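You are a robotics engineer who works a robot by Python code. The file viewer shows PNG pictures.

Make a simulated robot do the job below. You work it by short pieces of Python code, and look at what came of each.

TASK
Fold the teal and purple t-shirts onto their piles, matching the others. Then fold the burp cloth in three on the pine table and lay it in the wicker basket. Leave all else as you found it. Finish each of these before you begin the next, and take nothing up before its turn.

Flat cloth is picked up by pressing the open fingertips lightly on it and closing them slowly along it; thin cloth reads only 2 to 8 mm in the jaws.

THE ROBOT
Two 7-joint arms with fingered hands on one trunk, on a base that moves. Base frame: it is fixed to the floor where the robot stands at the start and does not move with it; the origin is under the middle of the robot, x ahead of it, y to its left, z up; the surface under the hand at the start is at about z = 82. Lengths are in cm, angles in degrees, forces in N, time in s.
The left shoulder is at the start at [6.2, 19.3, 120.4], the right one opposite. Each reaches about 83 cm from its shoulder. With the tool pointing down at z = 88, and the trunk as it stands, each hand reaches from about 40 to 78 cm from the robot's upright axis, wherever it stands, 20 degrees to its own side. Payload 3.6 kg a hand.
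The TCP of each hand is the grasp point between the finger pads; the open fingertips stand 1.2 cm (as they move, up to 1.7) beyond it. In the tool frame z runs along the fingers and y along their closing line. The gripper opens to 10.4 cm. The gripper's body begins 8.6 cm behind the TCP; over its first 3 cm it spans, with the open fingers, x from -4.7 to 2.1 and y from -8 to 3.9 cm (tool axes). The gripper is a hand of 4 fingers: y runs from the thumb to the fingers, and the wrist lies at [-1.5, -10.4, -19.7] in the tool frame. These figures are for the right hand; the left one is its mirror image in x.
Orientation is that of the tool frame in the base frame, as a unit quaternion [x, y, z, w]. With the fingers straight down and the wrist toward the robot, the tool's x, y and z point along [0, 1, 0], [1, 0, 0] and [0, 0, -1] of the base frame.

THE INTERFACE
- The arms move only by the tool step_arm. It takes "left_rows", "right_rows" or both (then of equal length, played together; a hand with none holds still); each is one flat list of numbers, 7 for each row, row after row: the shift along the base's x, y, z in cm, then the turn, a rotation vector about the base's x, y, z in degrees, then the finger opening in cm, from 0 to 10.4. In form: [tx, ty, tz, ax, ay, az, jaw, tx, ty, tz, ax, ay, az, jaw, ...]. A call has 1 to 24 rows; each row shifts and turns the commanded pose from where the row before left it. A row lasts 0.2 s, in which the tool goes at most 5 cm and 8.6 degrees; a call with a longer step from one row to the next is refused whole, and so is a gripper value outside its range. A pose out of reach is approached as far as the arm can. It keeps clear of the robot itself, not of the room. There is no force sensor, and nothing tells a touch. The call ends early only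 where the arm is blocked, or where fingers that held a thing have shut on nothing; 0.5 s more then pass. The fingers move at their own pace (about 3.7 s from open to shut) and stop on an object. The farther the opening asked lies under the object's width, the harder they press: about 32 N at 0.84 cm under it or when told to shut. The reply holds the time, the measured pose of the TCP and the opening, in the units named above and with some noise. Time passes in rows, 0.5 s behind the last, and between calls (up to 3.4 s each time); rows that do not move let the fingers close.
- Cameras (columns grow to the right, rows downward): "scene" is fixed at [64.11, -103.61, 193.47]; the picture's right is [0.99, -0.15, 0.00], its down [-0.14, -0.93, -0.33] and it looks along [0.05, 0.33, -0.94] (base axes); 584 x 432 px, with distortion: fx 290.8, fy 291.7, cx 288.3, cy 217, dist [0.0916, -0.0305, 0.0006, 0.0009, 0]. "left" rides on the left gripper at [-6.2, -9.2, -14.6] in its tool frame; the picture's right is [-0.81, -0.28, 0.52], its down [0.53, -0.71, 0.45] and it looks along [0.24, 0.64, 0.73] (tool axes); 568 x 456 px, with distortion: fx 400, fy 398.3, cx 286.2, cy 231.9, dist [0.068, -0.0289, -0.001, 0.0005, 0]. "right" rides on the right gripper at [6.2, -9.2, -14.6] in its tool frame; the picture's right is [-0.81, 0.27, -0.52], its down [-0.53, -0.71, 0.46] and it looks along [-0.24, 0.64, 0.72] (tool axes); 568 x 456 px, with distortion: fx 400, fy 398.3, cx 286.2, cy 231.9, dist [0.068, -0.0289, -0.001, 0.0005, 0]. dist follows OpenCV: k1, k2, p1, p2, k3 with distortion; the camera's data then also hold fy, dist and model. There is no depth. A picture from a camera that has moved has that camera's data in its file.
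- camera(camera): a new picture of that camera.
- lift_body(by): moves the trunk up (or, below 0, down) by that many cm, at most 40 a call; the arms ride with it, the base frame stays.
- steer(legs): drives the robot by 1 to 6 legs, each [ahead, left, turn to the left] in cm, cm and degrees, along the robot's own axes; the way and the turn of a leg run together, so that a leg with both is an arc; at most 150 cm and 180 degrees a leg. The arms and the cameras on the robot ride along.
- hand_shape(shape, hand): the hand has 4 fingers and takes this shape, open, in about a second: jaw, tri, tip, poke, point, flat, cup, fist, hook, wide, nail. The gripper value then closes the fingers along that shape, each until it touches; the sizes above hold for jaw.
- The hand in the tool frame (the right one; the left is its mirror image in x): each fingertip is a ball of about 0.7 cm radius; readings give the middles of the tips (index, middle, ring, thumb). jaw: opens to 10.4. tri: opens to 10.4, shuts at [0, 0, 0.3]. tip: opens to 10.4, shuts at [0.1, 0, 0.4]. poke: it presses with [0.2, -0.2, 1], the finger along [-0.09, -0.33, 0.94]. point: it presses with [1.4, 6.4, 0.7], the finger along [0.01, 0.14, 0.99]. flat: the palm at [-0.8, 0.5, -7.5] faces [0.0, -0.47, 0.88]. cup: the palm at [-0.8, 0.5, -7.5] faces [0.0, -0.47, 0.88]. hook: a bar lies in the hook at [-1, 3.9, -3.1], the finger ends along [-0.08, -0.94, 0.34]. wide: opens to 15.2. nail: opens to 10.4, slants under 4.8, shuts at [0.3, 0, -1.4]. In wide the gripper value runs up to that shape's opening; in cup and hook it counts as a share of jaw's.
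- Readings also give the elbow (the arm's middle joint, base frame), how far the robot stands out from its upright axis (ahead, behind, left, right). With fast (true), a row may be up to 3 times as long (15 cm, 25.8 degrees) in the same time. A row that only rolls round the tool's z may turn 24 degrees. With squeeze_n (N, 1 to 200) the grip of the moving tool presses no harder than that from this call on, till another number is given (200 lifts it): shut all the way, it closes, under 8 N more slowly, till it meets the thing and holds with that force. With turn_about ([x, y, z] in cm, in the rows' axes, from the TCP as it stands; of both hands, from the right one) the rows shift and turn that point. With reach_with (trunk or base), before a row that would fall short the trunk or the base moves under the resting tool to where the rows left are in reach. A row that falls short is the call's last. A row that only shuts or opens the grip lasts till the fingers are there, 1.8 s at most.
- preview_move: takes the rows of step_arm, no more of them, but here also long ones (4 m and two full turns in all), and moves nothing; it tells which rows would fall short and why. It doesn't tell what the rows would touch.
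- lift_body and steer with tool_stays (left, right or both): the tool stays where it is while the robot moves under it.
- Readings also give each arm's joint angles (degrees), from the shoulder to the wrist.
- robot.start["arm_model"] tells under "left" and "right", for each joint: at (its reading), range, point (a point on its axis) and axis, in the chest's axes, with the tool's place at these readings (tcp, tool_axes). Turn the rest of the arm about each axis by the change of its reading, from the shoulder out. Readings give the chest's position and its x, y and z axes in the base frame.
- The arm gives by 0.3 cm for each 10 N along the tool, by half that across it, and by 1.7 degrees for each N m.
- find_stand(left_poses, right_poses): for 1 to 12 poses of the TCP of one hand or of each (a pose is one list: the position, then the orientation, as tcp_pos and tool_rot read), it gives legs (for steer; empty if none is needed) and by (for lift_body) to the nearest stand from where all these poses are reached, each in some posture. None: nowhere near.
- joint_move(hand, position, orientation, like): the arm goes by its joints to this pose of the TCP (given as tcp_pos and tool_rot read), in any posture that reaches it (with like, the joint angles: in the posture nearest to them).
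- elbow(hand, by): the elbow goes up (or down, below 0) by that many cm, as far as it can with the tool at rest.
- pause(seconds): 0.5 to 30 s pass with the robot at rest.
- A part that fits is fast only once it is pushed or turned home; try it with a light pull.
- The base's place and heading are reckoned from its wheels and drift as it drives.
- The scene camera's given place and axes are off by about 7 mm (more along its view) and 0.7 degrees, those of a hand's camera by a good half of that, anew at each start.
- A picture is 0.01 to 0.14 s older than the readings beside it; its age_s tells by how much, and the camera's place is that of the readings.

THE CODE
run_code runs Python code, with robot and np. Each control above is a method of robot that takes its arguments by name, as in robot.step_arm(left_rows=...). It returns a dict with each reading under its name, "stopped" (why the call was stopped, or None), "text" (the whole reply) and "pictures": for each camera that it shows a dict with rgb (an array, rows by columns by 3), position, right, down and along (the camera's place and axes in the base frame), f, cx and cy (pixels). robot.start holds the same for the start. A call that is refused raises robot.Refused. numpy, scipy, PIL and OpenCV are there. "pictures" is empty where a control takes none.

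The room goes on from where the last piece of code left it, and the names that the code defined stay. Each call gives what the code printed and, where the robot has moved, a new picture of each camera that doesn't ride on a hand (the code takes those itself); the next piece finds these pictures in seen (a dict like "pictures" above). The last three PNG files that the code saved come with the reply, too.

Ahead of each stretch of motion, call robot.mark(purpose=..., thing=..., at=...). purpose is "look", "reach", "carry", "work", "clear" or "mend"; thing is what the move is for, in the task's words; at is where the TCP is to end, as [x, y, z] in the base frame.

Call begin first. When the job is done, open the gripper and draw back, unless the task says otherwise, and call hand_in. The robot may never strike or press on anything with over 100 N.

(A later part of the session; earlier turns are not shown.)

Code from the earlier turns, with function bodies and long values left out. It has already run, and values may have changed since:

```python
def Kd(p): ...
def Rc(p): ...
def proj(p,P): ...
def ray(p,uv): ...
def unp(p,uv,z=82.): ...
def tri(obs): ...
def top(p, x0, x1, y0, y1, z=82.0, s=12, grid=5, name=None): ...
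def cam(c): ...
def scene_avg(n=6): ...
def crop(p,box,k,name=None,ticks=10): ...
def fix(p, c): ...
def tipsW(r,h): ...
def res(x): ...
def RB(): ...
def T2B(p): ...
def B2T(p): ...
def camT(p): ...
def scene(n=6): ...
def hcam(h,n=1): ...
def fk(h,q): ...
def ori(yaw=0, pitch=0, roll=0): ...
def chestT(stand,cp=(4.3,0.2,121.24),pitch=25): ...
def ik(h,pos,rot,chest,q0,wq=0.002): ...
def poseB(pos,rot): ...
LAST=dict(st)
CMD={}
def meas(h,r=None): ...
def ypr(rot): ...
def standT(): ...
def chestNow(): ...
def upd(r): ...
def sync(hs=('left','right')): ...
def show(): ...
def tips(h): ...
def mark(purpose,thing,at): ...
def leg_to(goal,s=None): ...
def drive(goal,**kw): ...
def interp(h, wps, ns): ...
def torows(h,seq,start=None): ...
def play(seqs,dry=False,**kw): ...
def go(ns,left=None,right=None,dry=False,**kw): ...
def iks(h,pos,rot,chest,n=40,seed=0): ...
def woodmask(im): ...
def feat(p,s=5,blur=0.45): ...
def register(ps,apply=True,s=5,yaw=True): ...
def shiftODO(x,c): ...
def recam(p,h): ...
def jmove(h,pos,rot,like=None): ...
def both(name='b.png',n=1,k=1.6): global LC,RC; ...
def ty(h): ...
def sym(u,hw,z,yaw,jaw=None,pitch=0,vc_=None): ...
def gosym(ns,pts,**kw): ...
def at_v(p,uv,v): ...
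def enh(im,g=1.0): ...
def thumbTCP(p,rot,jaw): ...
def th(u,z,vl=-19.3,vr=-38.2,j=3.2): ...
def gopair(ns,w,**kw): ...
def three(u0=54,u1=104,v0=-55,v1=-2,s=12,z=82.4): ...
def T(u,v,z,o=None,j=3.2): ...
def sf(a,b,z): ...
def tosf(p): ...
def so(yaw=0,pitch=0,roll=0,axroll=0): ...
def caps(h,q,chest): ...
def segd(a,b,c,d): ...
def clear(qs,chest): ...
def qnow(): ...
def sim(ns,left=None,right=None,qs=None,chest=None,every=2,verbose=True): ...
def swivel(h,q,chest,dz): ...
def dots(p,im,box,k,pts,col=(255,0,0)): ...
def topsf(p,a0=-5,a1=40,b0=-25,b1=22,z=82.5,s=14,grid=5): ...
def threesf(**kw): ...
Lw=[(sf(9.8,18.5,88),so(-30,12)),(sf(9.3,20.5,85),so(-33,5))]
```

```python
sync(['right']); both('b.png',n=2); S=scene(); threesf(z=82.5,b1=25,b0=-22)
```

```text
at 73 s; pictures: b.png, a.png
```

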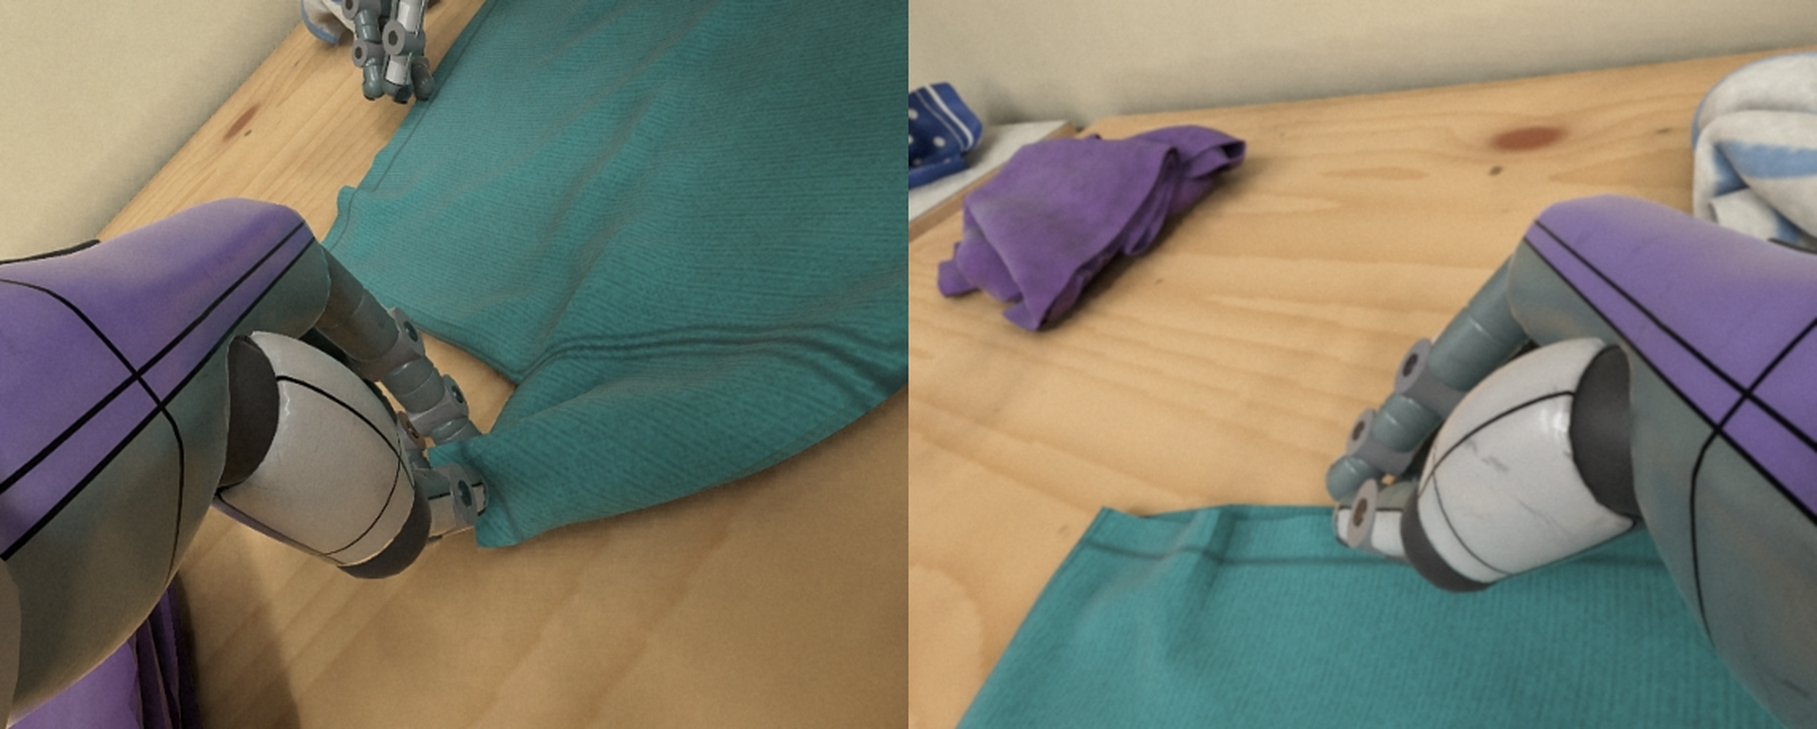

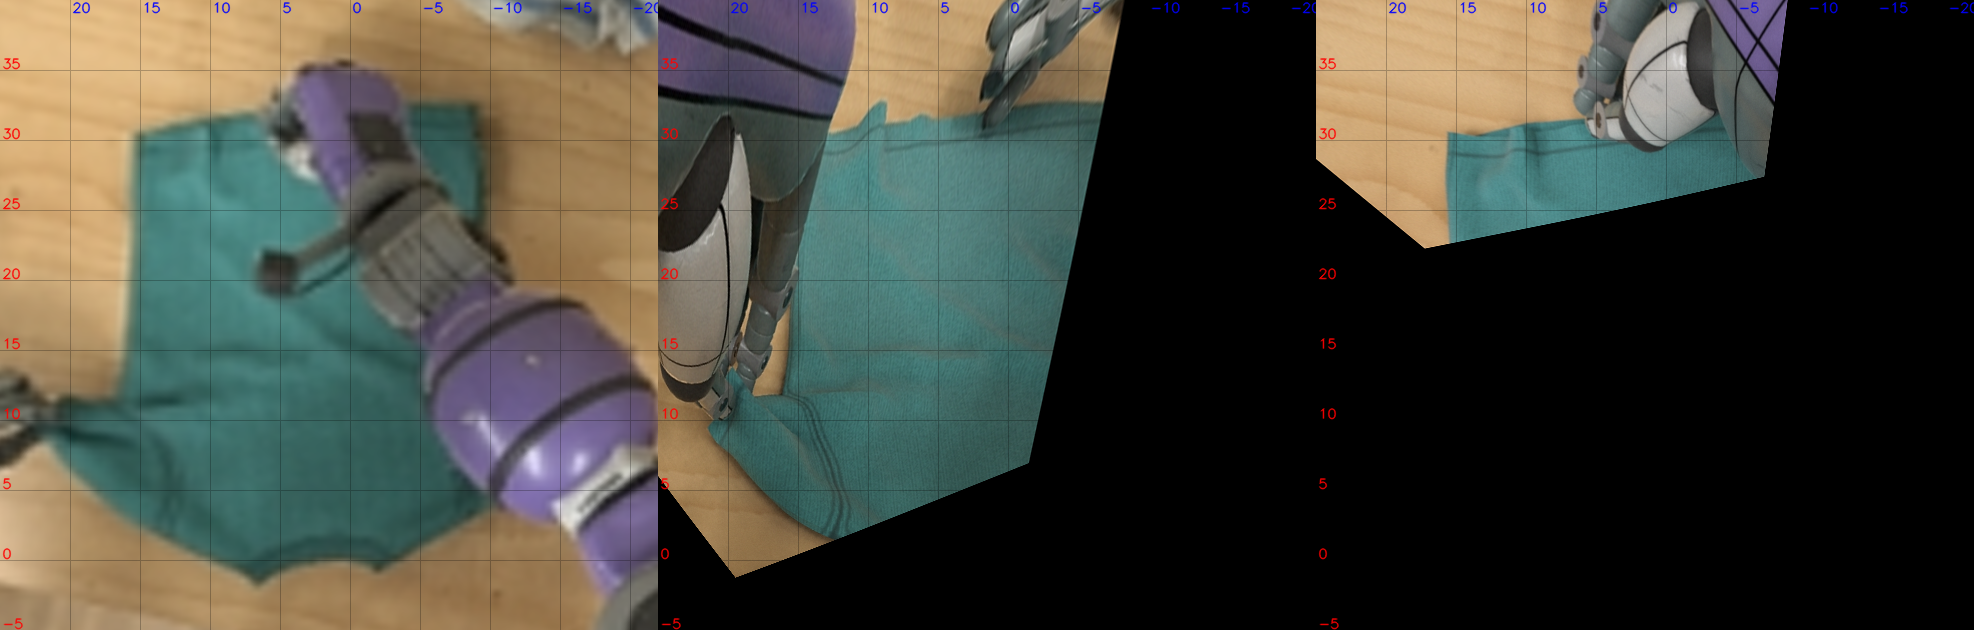

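```python
SF=dict(o=sf(-1.25,2.3,0)[:2],h=14.4); print(SF,tosf(CMD['left'][0]))
Rw=[(sf(29,6,88),so(3,0,0,25),2.5),(sf(28.5,10.9,86),so(3),3.5),(sf(28.5,10.9,84.2),so(3),3.5)]
sim([4,4,2],right=Rw)
r=go([4,4,2],right=Rw,dry=True)
mark('reach','teal t-shirt',sf(28.5,10.9,83.1))
go([4,4,2],right=Rw)
both('b.png',n=2); S=scene(); threesf(z=82.4,b1=25,b0=-22); print([tosf(t) for t in tips('right')])
```

```text
{'o': array([ 59.27150176, -26.33409211]), 'h': 14.4} [11.  17.9]
1:16.7 fing-thumb e0.0 low90palm | 3:12.8 fing-cam e0.0 low92palm | 5:8.1 fing-cam e0.0 low92palm | 7:4.7 fing-cam e0.0 low92palm | 9:3.4 fing-cam e0.0 low90palm
{'left': [109, 75, -121, 128, 26, -30, 56], 'right': [92, -6, -87, 58, 33, -67, 70]}
right rows 10 max step 2.12 6.4
every row is in reach
right fingertips at the last pose, as now bent (base frame): [[78.8, -31.5, 83.7], [78.7, -33.2, 83.8], [78.7, -34.8, 84.2], [77.9, -32.2, 84.0]]
left [65.48 -6.29 85.03] [-19.9   5.2  -0.1] jaw 0.59 err [-0.    0.01  0.01] q [109, 75, -121, 128, 26, -30, 56] elb [ 36.  16. 118.]
right [84.19 -8.68 84.17] [17.4 -0.2  0. ] jaw 3.43 err [ 0.03  0.01 -0.03] q [92, -7, -86, 58, 33, -67, 69] elb [ 66. -40. 108.]
stand [ 29.7 -35.2  11.9] chest [ 33.8 -34.  121.3] t 75.4
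[array([31. , 11.6]), array([31., 10.]), array([31.2,  8.3]), array([26.1, 10.7])]
at 75 s; pictures: scene, b.png, a.png
```

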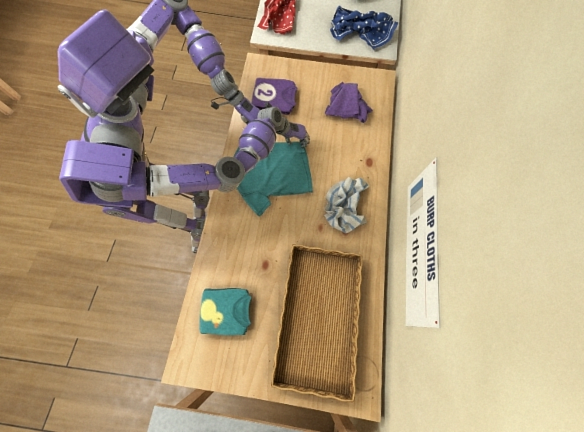

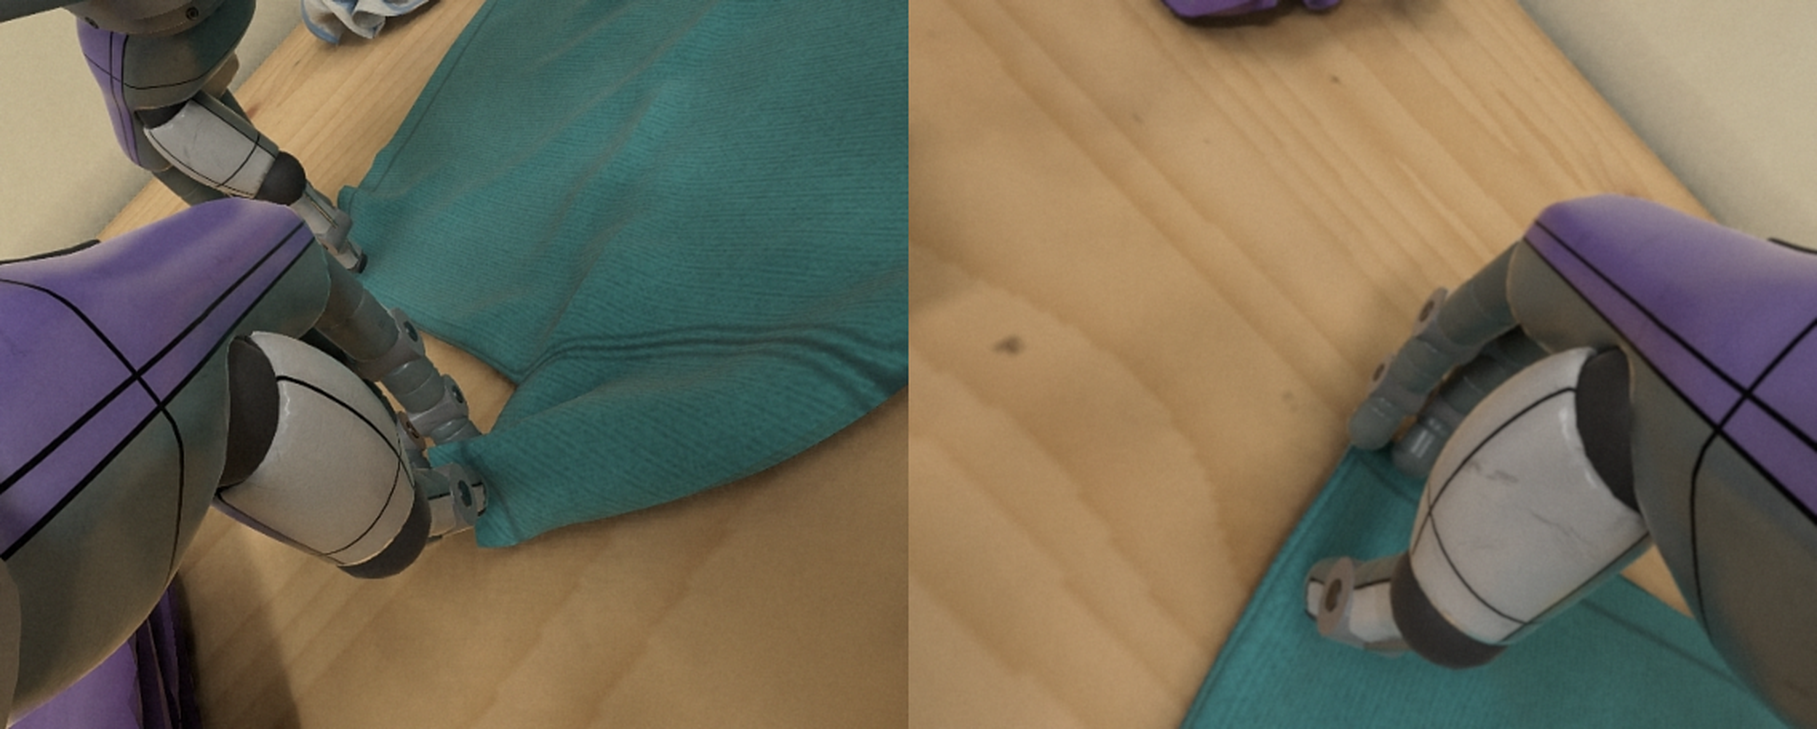

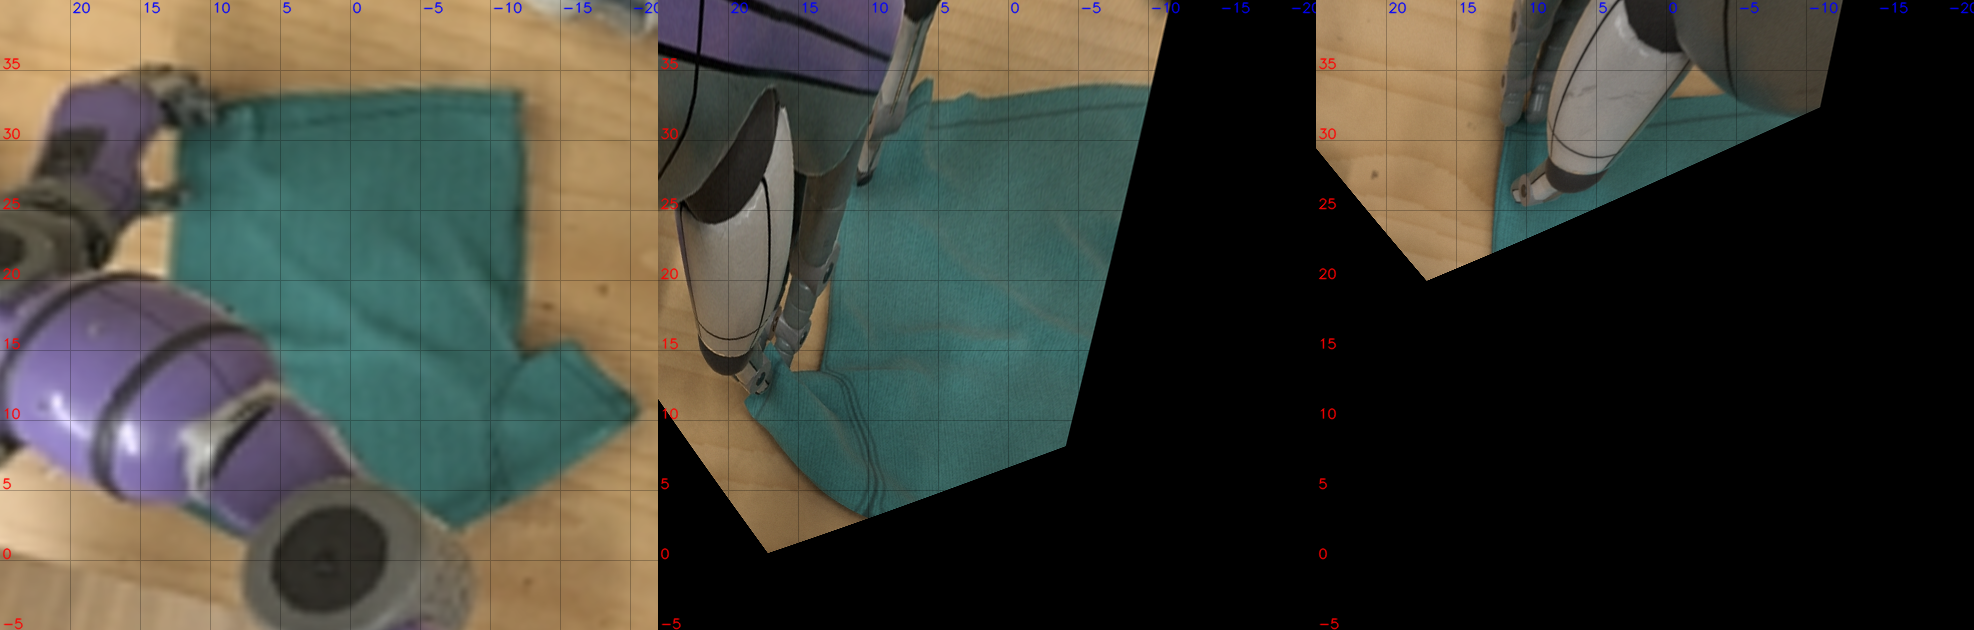

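```python
go([3,8,3],right=[(sf(27.8,10.6,83.05),None,3.5),(sf(27.8,10.6,83.1),None,0),(None,)],squeeze_n=25)
print(LAST['right_fingertips'])
Lw=[(sf(11,14.5,89),so(-30,15),0),(sf(11,8,90.5),so(-20,24,0,5)),(sf(11,2.5,87),so(-8,26,0,13))]
Rw=[(sf(28.3,9.8,85.3),so(2,0,0,10)),(sf(28.6,6.8,86.3),so(1,0,0,30)),(sf(28.6,3.2,85.6),so(1,0,0,50))]
qs,out=sim([4,5,5],left=Lw,right=Rw)
if min(o[1] for o in out)>1.5:
    mark('work','teal t-shirt',sf(11,1,86))
    go([4,5,5],left=Lw,right=Rw)
both('b.png',n=2); S=scene(); threesf(z=82.8)
```

```text
left [65.46 -6.32 85.04] [-19.9   5.2  -0.1] jaw 0.59 err [-0.02 -0.03  0.02] q [109, 75, -121, 128, 26, -30, 56] elb [ 36.  16. 118.]
right [83.52 -9.11 83.28] [17.5  0.   0.2] jaw 0.59 err [-0.04  0.04  0.18] q [90, -5, -87, 60, 31, -67, 71] elb [ 66. -41. 108.]
stand [ 29.7 -35.2  11.9] chest [ 33.7 -34.1 121.3] t 78.9
[[0.57, 1.23, 0.42], [-1.0, 0.73, 0.15], [-2.73, 0.45, 0.02], [0.13, -0.14, -0.05]]
1:2.5 fing-cam e0.0 low90palm | 3:3.0 fing-cam e0.0 low90palm | 5:3.8 fing-cam e0.0 low90palm | 7:4.5 fing-cam e0.0 low90palm | 9:5.2 fing-cam e0.0 low89palm | 11:6.0 fing-cam e0.0 low88palm | 13:7.0 fing-cam e0.0 low87palm
{'left': [85, 32, -108, 132, -11, -102, 89], 'right': [78, 25, -75, 78, 52, -21, 69]}
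left [ 69.26 -21.21  87.04] [ 0.5 23.4 14.3] jaw 0.59 err [-0.04 -0.04  0.04] q [85, 32, -108, 132, -11, -103, 89] elb [ 52.   4. 106.]
right [ 86.19 -16.13  85.64] [15.1  0.8 50.3] jaw 0.57 err [ 0.01 -0.01  0.04] q [78, 26, -76, 78, 52, -21, 69] elb [ 65. -58. 103.]
stand [ 29.7 -35.2  11.9] chest [ 33.8 -34.1 121.3] t 82.1
at 83 s; pictures: scene, b.png, a.png
```

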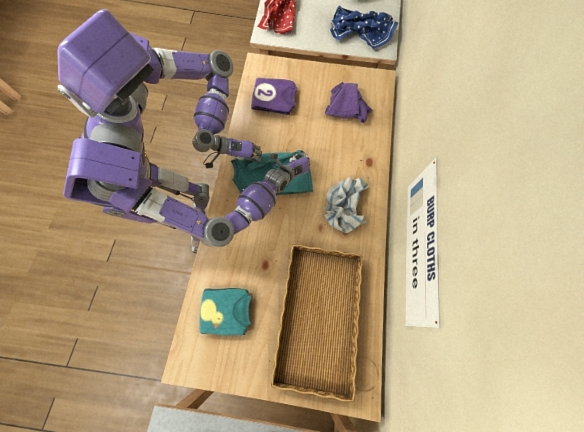

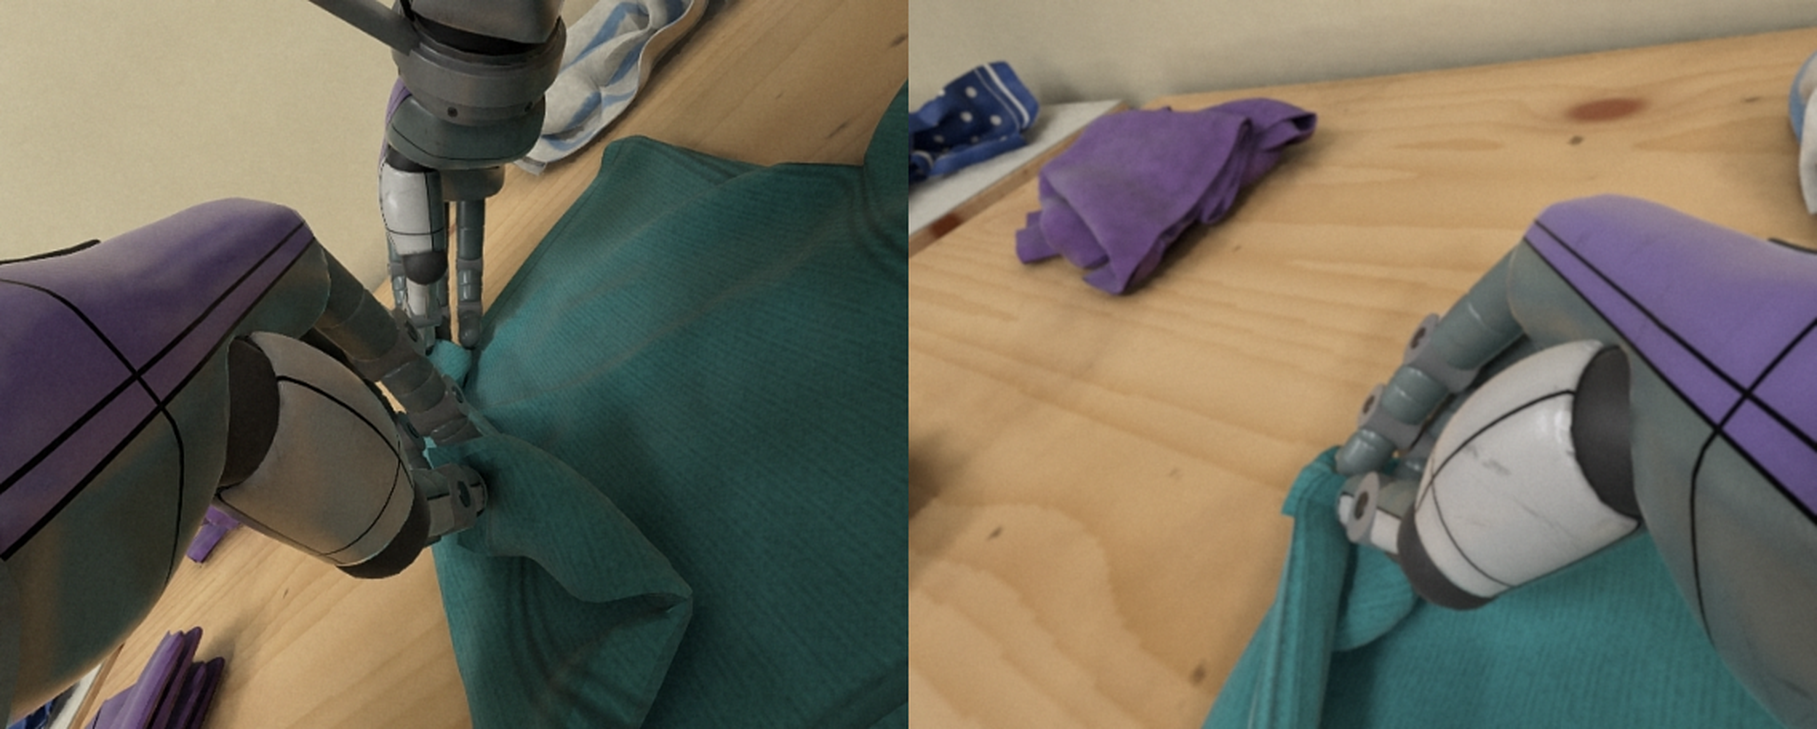

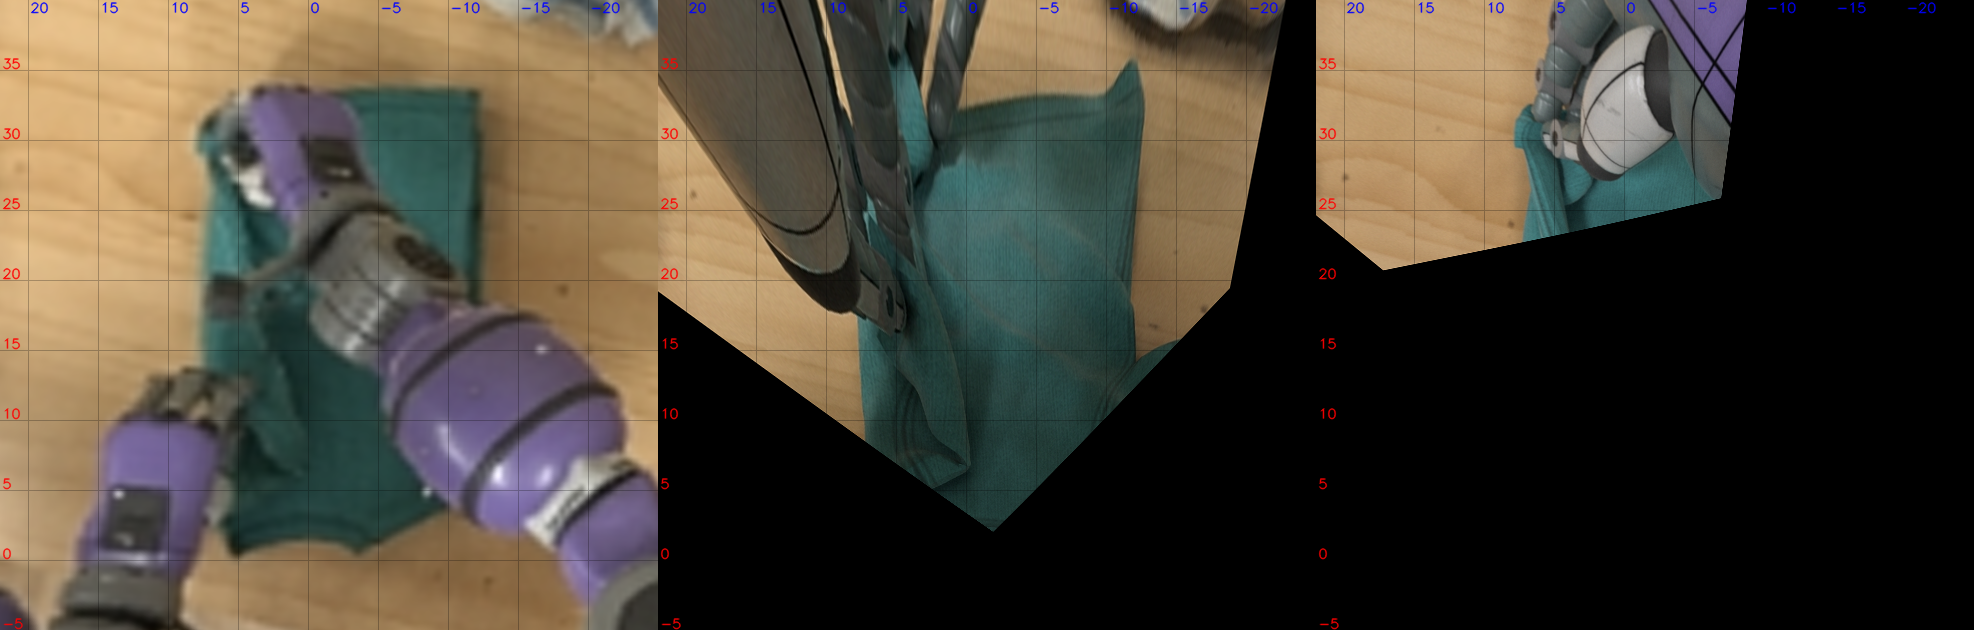

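```python
Lw=[(sf(11,-0.3,85.8),so(-3,28,0,18))]
Rw=[(sf(29,1.6,85.6),so(1,0,0,62))]
qs,out=sim([5],left=Lw,right=Rw)
if min(o[1] for o in out)>1.5 and min(o[5] for o in out)>84.3:
    go([5],left=Lw,right=Rw)
both('b.png',n=2); S=scene(); threesf(z=82.8)
```

```text
0:7.2 fing-cam e0.0 low86palm | 2:7.6 fing-cam e0.0 low86palm | 4:7.9 fing-thumb e0.0 low85palm
{'left': [82, 21, -108, 123, -13, -112, 87], 'right': [91, 27, -103, 72, 67, 8, 79]}
left [ 69.99 -23.92  85.82] [ 2.6 25.6 19.9] jaw 0.59 err [-0.01 -0.03  0.02] q [82, 21, -108, 123, -12, -112, 88] elb [ 54.  -2. 103.]
right [ 86.99 -17.55  85.63] [15.2  0.9 62. ] jaw 0.56 err [0.03 0.02 0.03] q [96, 26, -112, 72, 78, 12, 74] elb [ 69. -58. 110.]
stand [ 29.7 -35.2  11.9] chest [ 33.8 -34.1 121.2] t 84.1
at 87 s; pictures: scene, b.png, a.png
```

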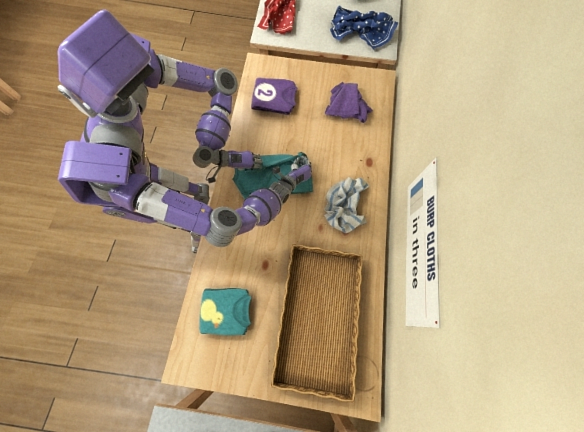

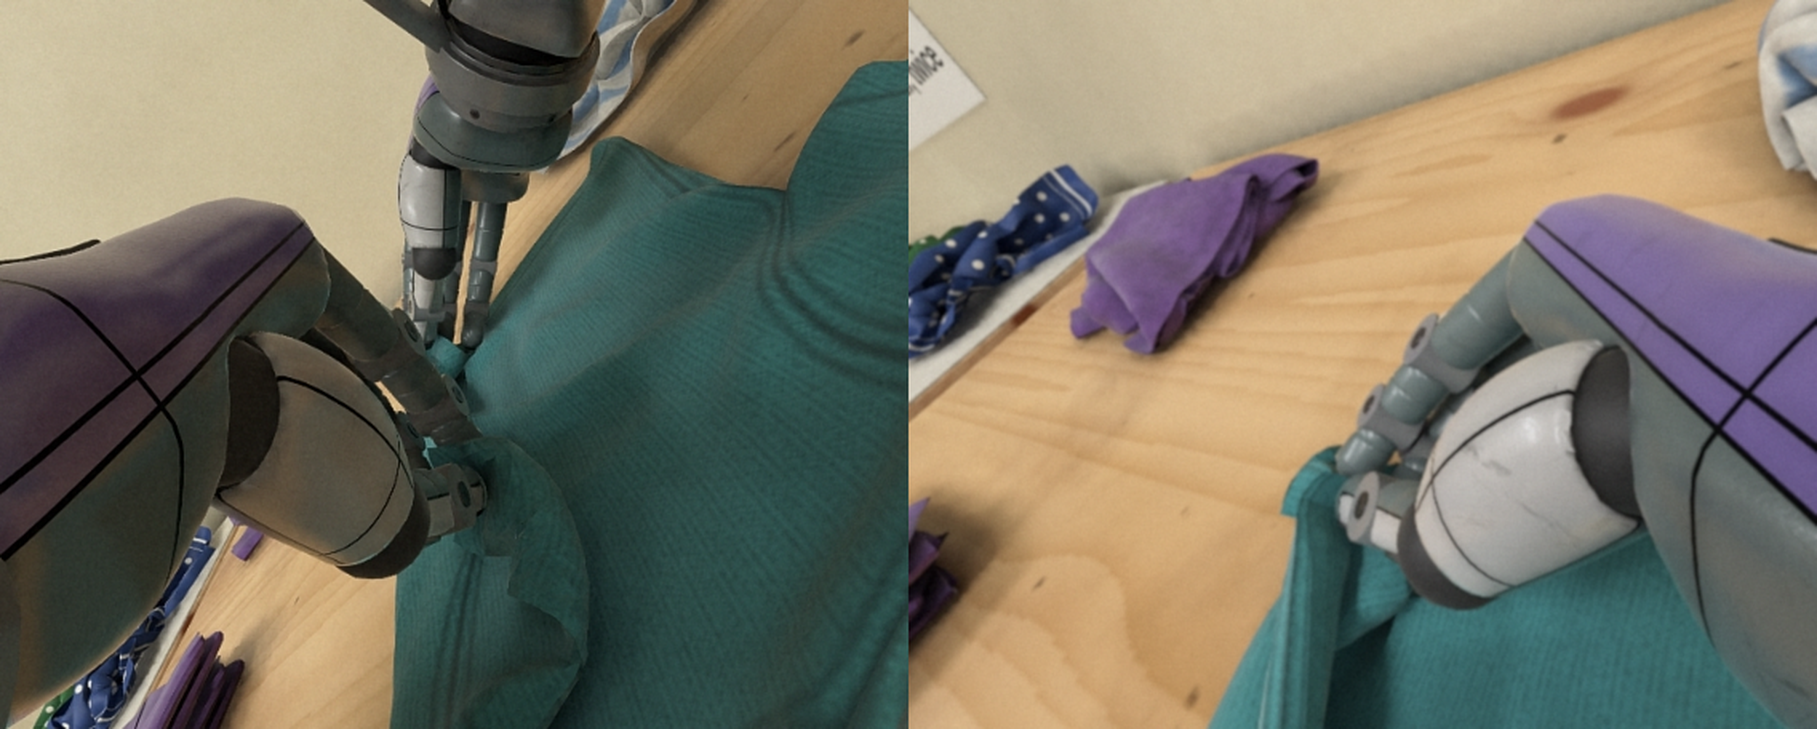

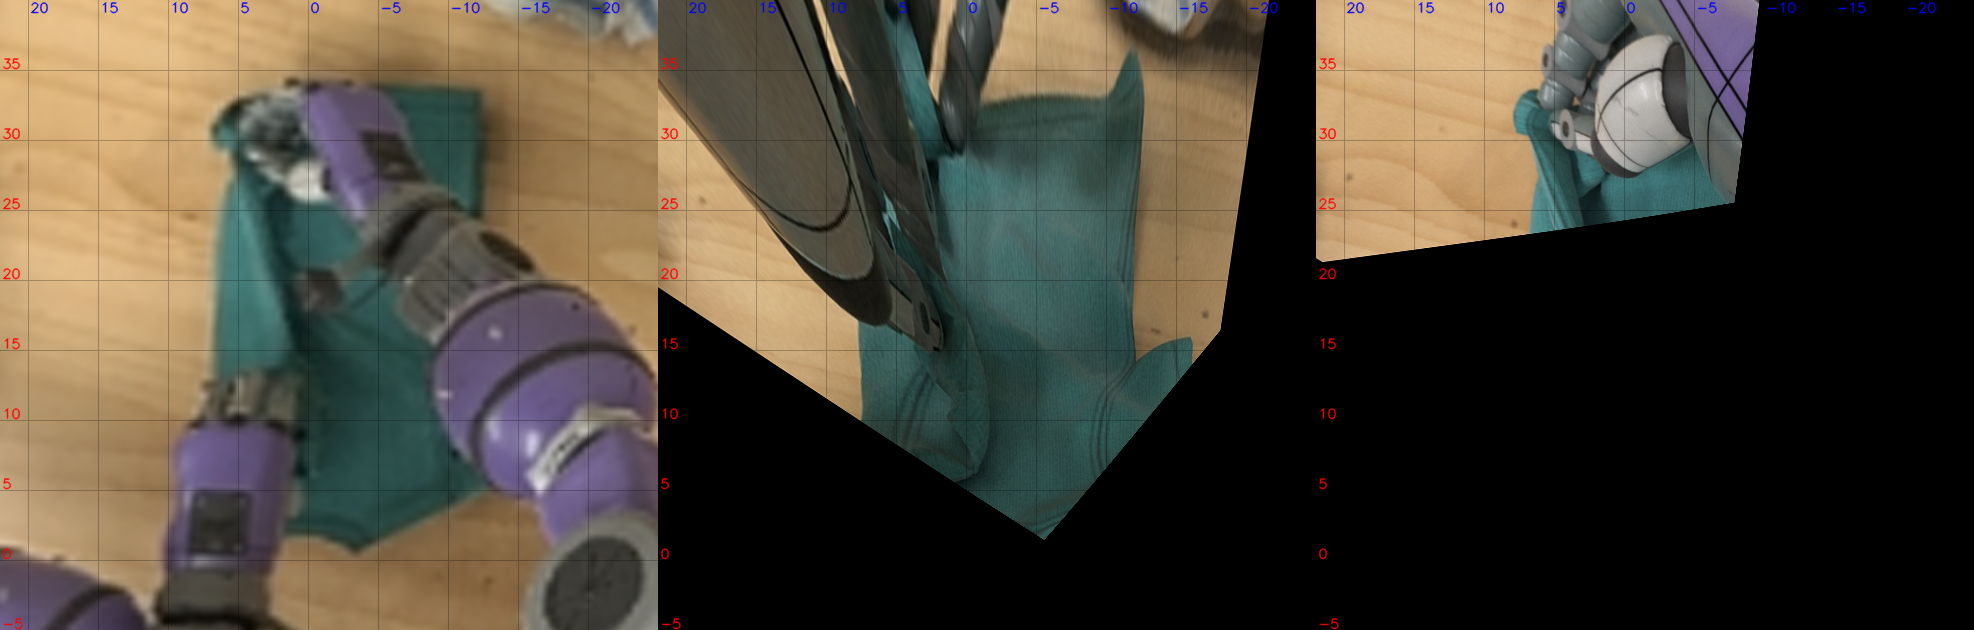

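```python
mark('clear','teal t-shirt',sf(29,-6,92))
Rw=[(sf(29,1.3,85.5),None,3.0),(sf(29,-2,88),so(1,0,0,50),3.2),(sf(27,-13,94),so(5,0,0,15),3.2)]
Lw=[(sf(11,-0.5,85.6),None,2.5),(sf(10.5,-1.5,89),so(-8,22,0,10),3.2),(sf(8,3,95),so(-20,10,0,0),3.2)]
qs,out=sim([5,3,6],left=Lw,right=Rw)
if min(o[1] for o in out)>1.5 and min(o[5] for o in out)>84.3:
    go([5,3,6],left=Lw,right=Rw)
both('b.png',n=2); S=scene(); threesf(z=82.8)
```

```text
1:7.8 fing-thumb e0.0 low85palm | 3:7.9 fing-thumb e0.0 low85palm | 5:7.9 fing-cam e0.0 low86palm | 7:8.3 fing-cam e0.0 low89palm | 9:8.8 fing-cam e0.0 low92palm | 11:10.4 fing-cam e0.0 low96palm | 13:12.7 fing-cam e1.1 low99palm
{'left': [86, 45, -81, 144, 25, -88, 75], 'right': [108, 45, -96, 100, 57, -47, 66]}
SHORT ['left']
clock: 91.8
left_tcp_pos: [58.2, -40.57, 93.99]
left_tool_rot: [0.818, 0.566, 0.072, 0.073]
left_grip_width: 3.09
left_shape: jaw
left_fingertips: [[-0.6, 2.22, 0.4], [1.08, 2.32, 0.39], [2.62, 2.41, -0.06], [-0.02, -2.47, 0.32]]
left_joint angles: [90.2, 41.3, -90.2, 143.7, 17.1, -91.5, 81.9]
left_elbow: [50.8, -6.4, 109.9]
left hand out of reach, approached as far as the arm can: row 14 (row 14: joint 4 at its end (1 is at the shoulder); short by 1.9 cm and 3.0 degrees)
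right_tcp_pos: [75.87, -55.95, 93.98]
right_tool_rot: [0.686, 0.715, 0.099, -0.086]
right_grip_width: 2.94
right_shape: jaw
right_fingertips: [[0.64, 2.23, 0.45], [-1.05, 2.23, 0.34], [-2.67, 2.34, -0.03], [0.0, -2.38, 0.3]]
right_joint angles: [103.5, 44.9, -89.2, 99.7, 56.1, -50.1, 63.0]
right_elbow: [44.7, -83.0, 115.8]
left joints allow a turn about the tool's z of: [270.0, -70.0]
right joints allow a turn about the tool's z of: [140.0, -110.0]
trunk travel left (down, up): [-43.5, 10.1]
robot x, y, heading: [18.51, -41.71, -5.0]
stands out: [65.0, 26.0, 44.0, 46.0]
chest position: [22.74, -41.74, 121.35]
chest axes: [[0.904, -0.0788, -0.4203], [0.0868, 0.9962, -0.0001], [0.4187, -0.0364, 0.9074]]
left [ 67.33 -22.63  93.99] [-4.  11.6  2.1] jaw 3.09 err [ 1.06 -1.19 -1.01] q [90, 41, -90, 144, 17, -92, 82] elb [ 50.   8. 110.]
right [ 88.71 -32.21  93.98] [19.1  1.4 15. ] jaw 2.94 err [ 0.05  0.   -0.02] q [104, 45, -89, 100, 56, -50, 63] elb [ 67. -67. 116.]
stand [ 29.7 -35.2  11.9] chest [ 33.7 -34.  121.4] t 91.8
Traceback (most recent call last):
  File "code45", line 7, in <module>
    go([5,3,6],left=Lw,right=Rw)
    ~~^^^^^^^^^^^^^^^^^^^^^^^^^^
  File "code8", line 71, in go
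    r=play(seqs,dry=dry,**kw)
  File "code8", line 67, in play
    print('SHORT',bad); print(r['text']); show(); sync(list(seqs)); raise RuntimeError('stopped')
                                                                    ^^^^^^^^^^^^^^^^^^^^^^^^^^^^^
RuntimeError: stopped
at 92 s; pictures: scene
```

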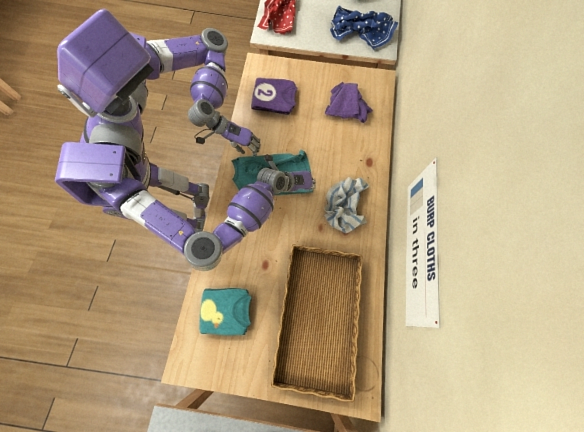

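```python
both('b.png',n=2); S=scene(); threesf(z=82.8)
```

```text
at 92 s; pictures: b.png, a.png
```

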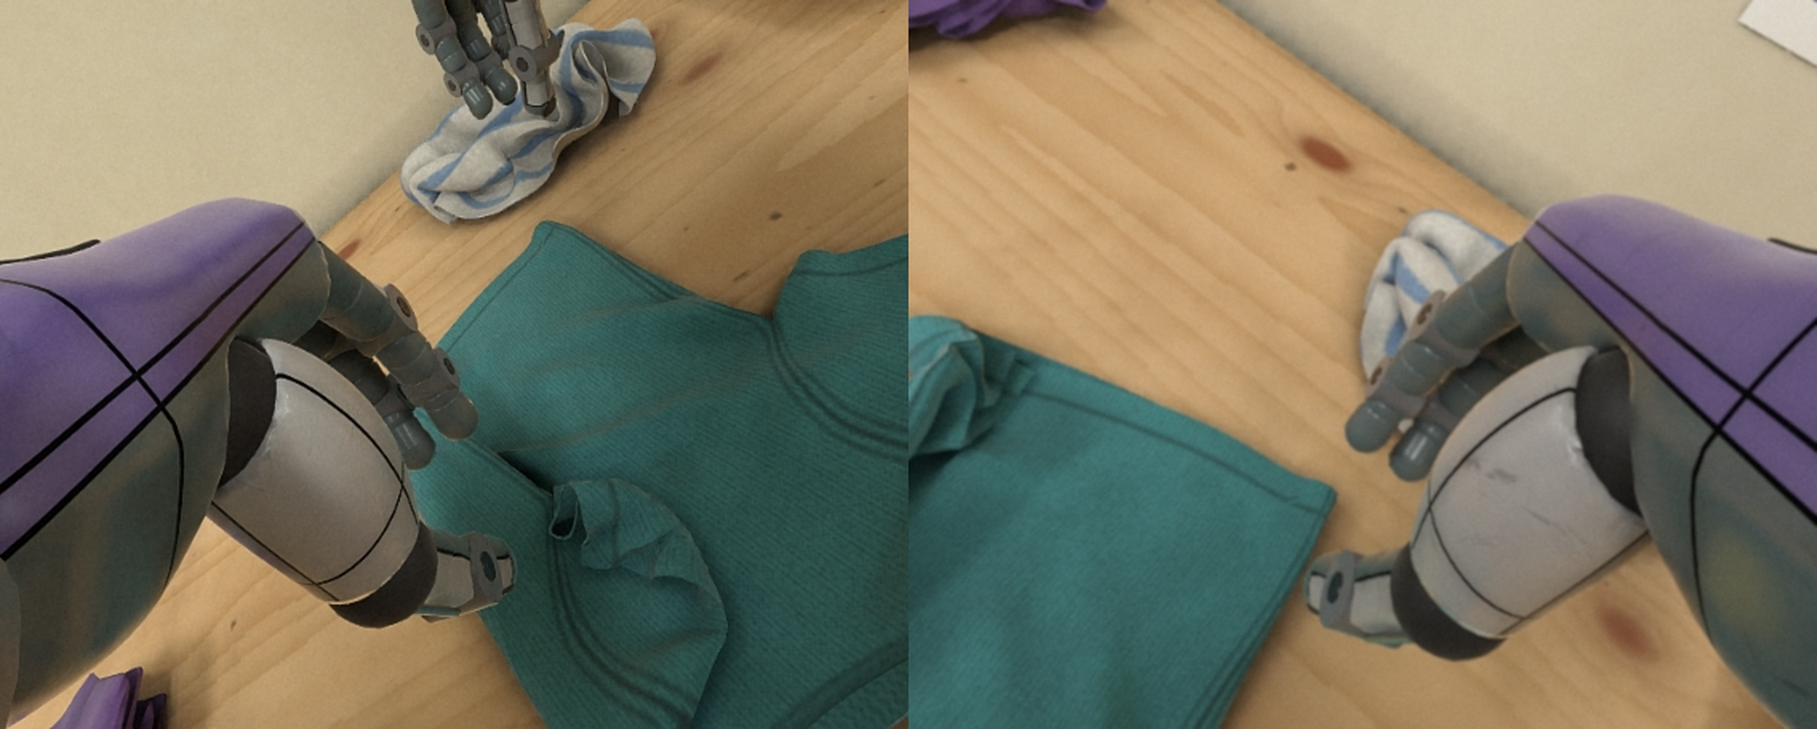

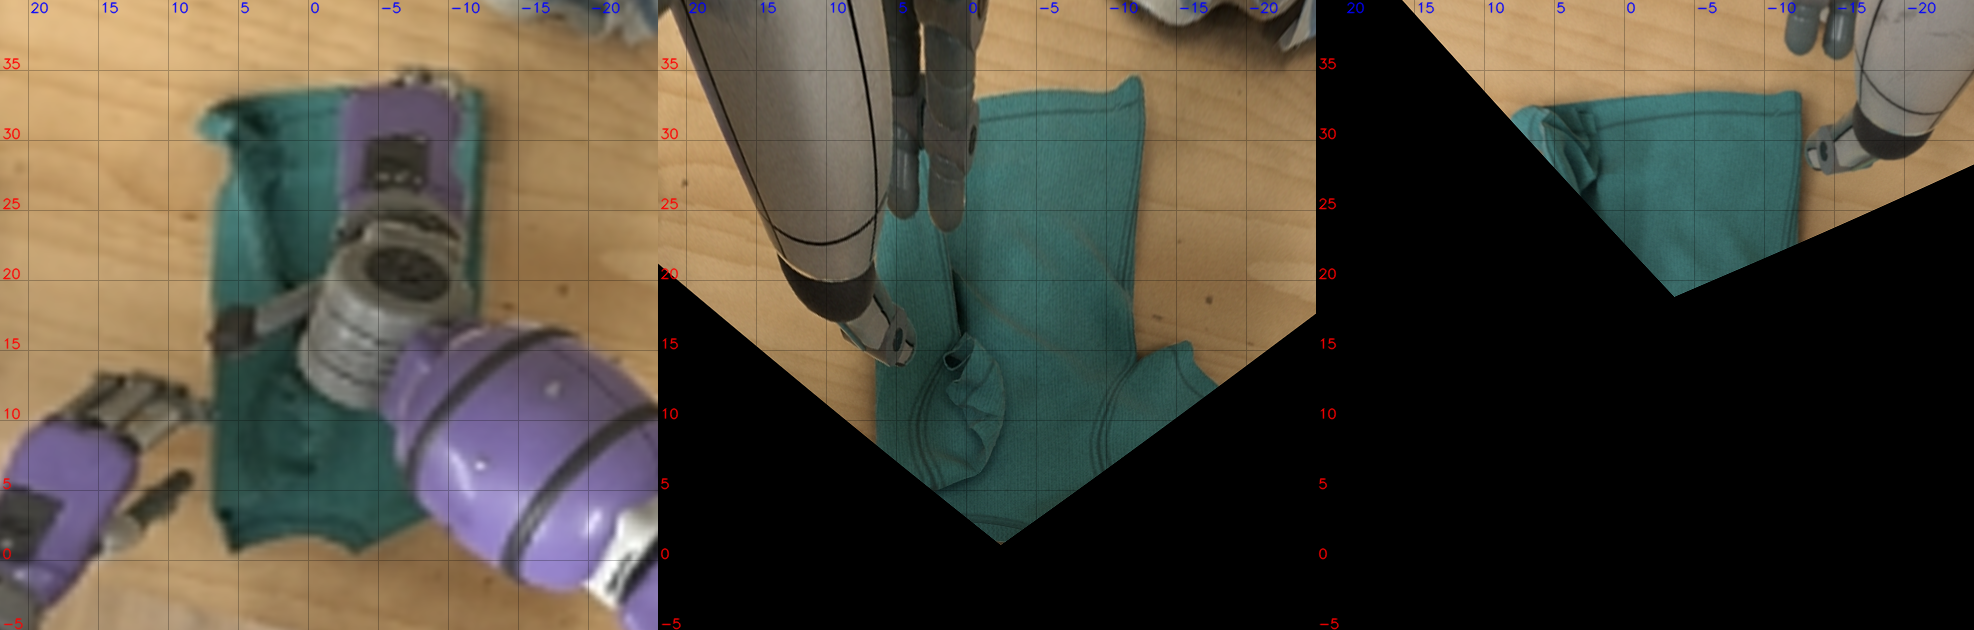

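```python
mark('mend','teal t-shirt',sf(30,3,90))
Rw=[(sf(31,-2,90.5),so(10,0,0,25),3.2)]
Lw=[(sf(14,8,91),so(-30,10,0,0),2.0)]
qs,out=sim([6],left=Lw,right=Rw)
if min(o[1] for o in out)>1.5 and max(o[4] for o in out)<.3:
    go([6],left=Lw,right=Rw)
both('b.png',n=2); S=scene(); threesf(z=83.5,a0=15,a1=40,b0=-8,b1=15,s=26,grid=2)
```

```text
1:11.6 fing-cam e0.0 low97palm | 3:10.9 fing-cam e0.0 low96palm | 5:10.2 fing-cam e0.0 low94palm
{'left': [93, 61, -92, 133, 26, -54, 63], 'right': [97, 28, -88, 82, 56, -37, 61]}
left [ 70.86 -15.15  91.09] [-15.8   9.9  -0.1] jaw 1.96 err [ 0.02 -0.04  0.09] q [93, 61, -92, 133, 27, -53, 62] elb [ 42.  14. 114.]
right [ 89.73 -20.52  90.53] [23.4  4.  24.8] jaw 2.94 err [-0.06  0.04  0.03] q [97, 28, -88, 82, 56, -38, 61] elb [ 69. -59. 112.]
stand [ 29.7 -35.2  11.9] chest [ 33.8 -34.1 121.3] t 93.6
at 94 s; pictures: scene, b.png, a.png
```

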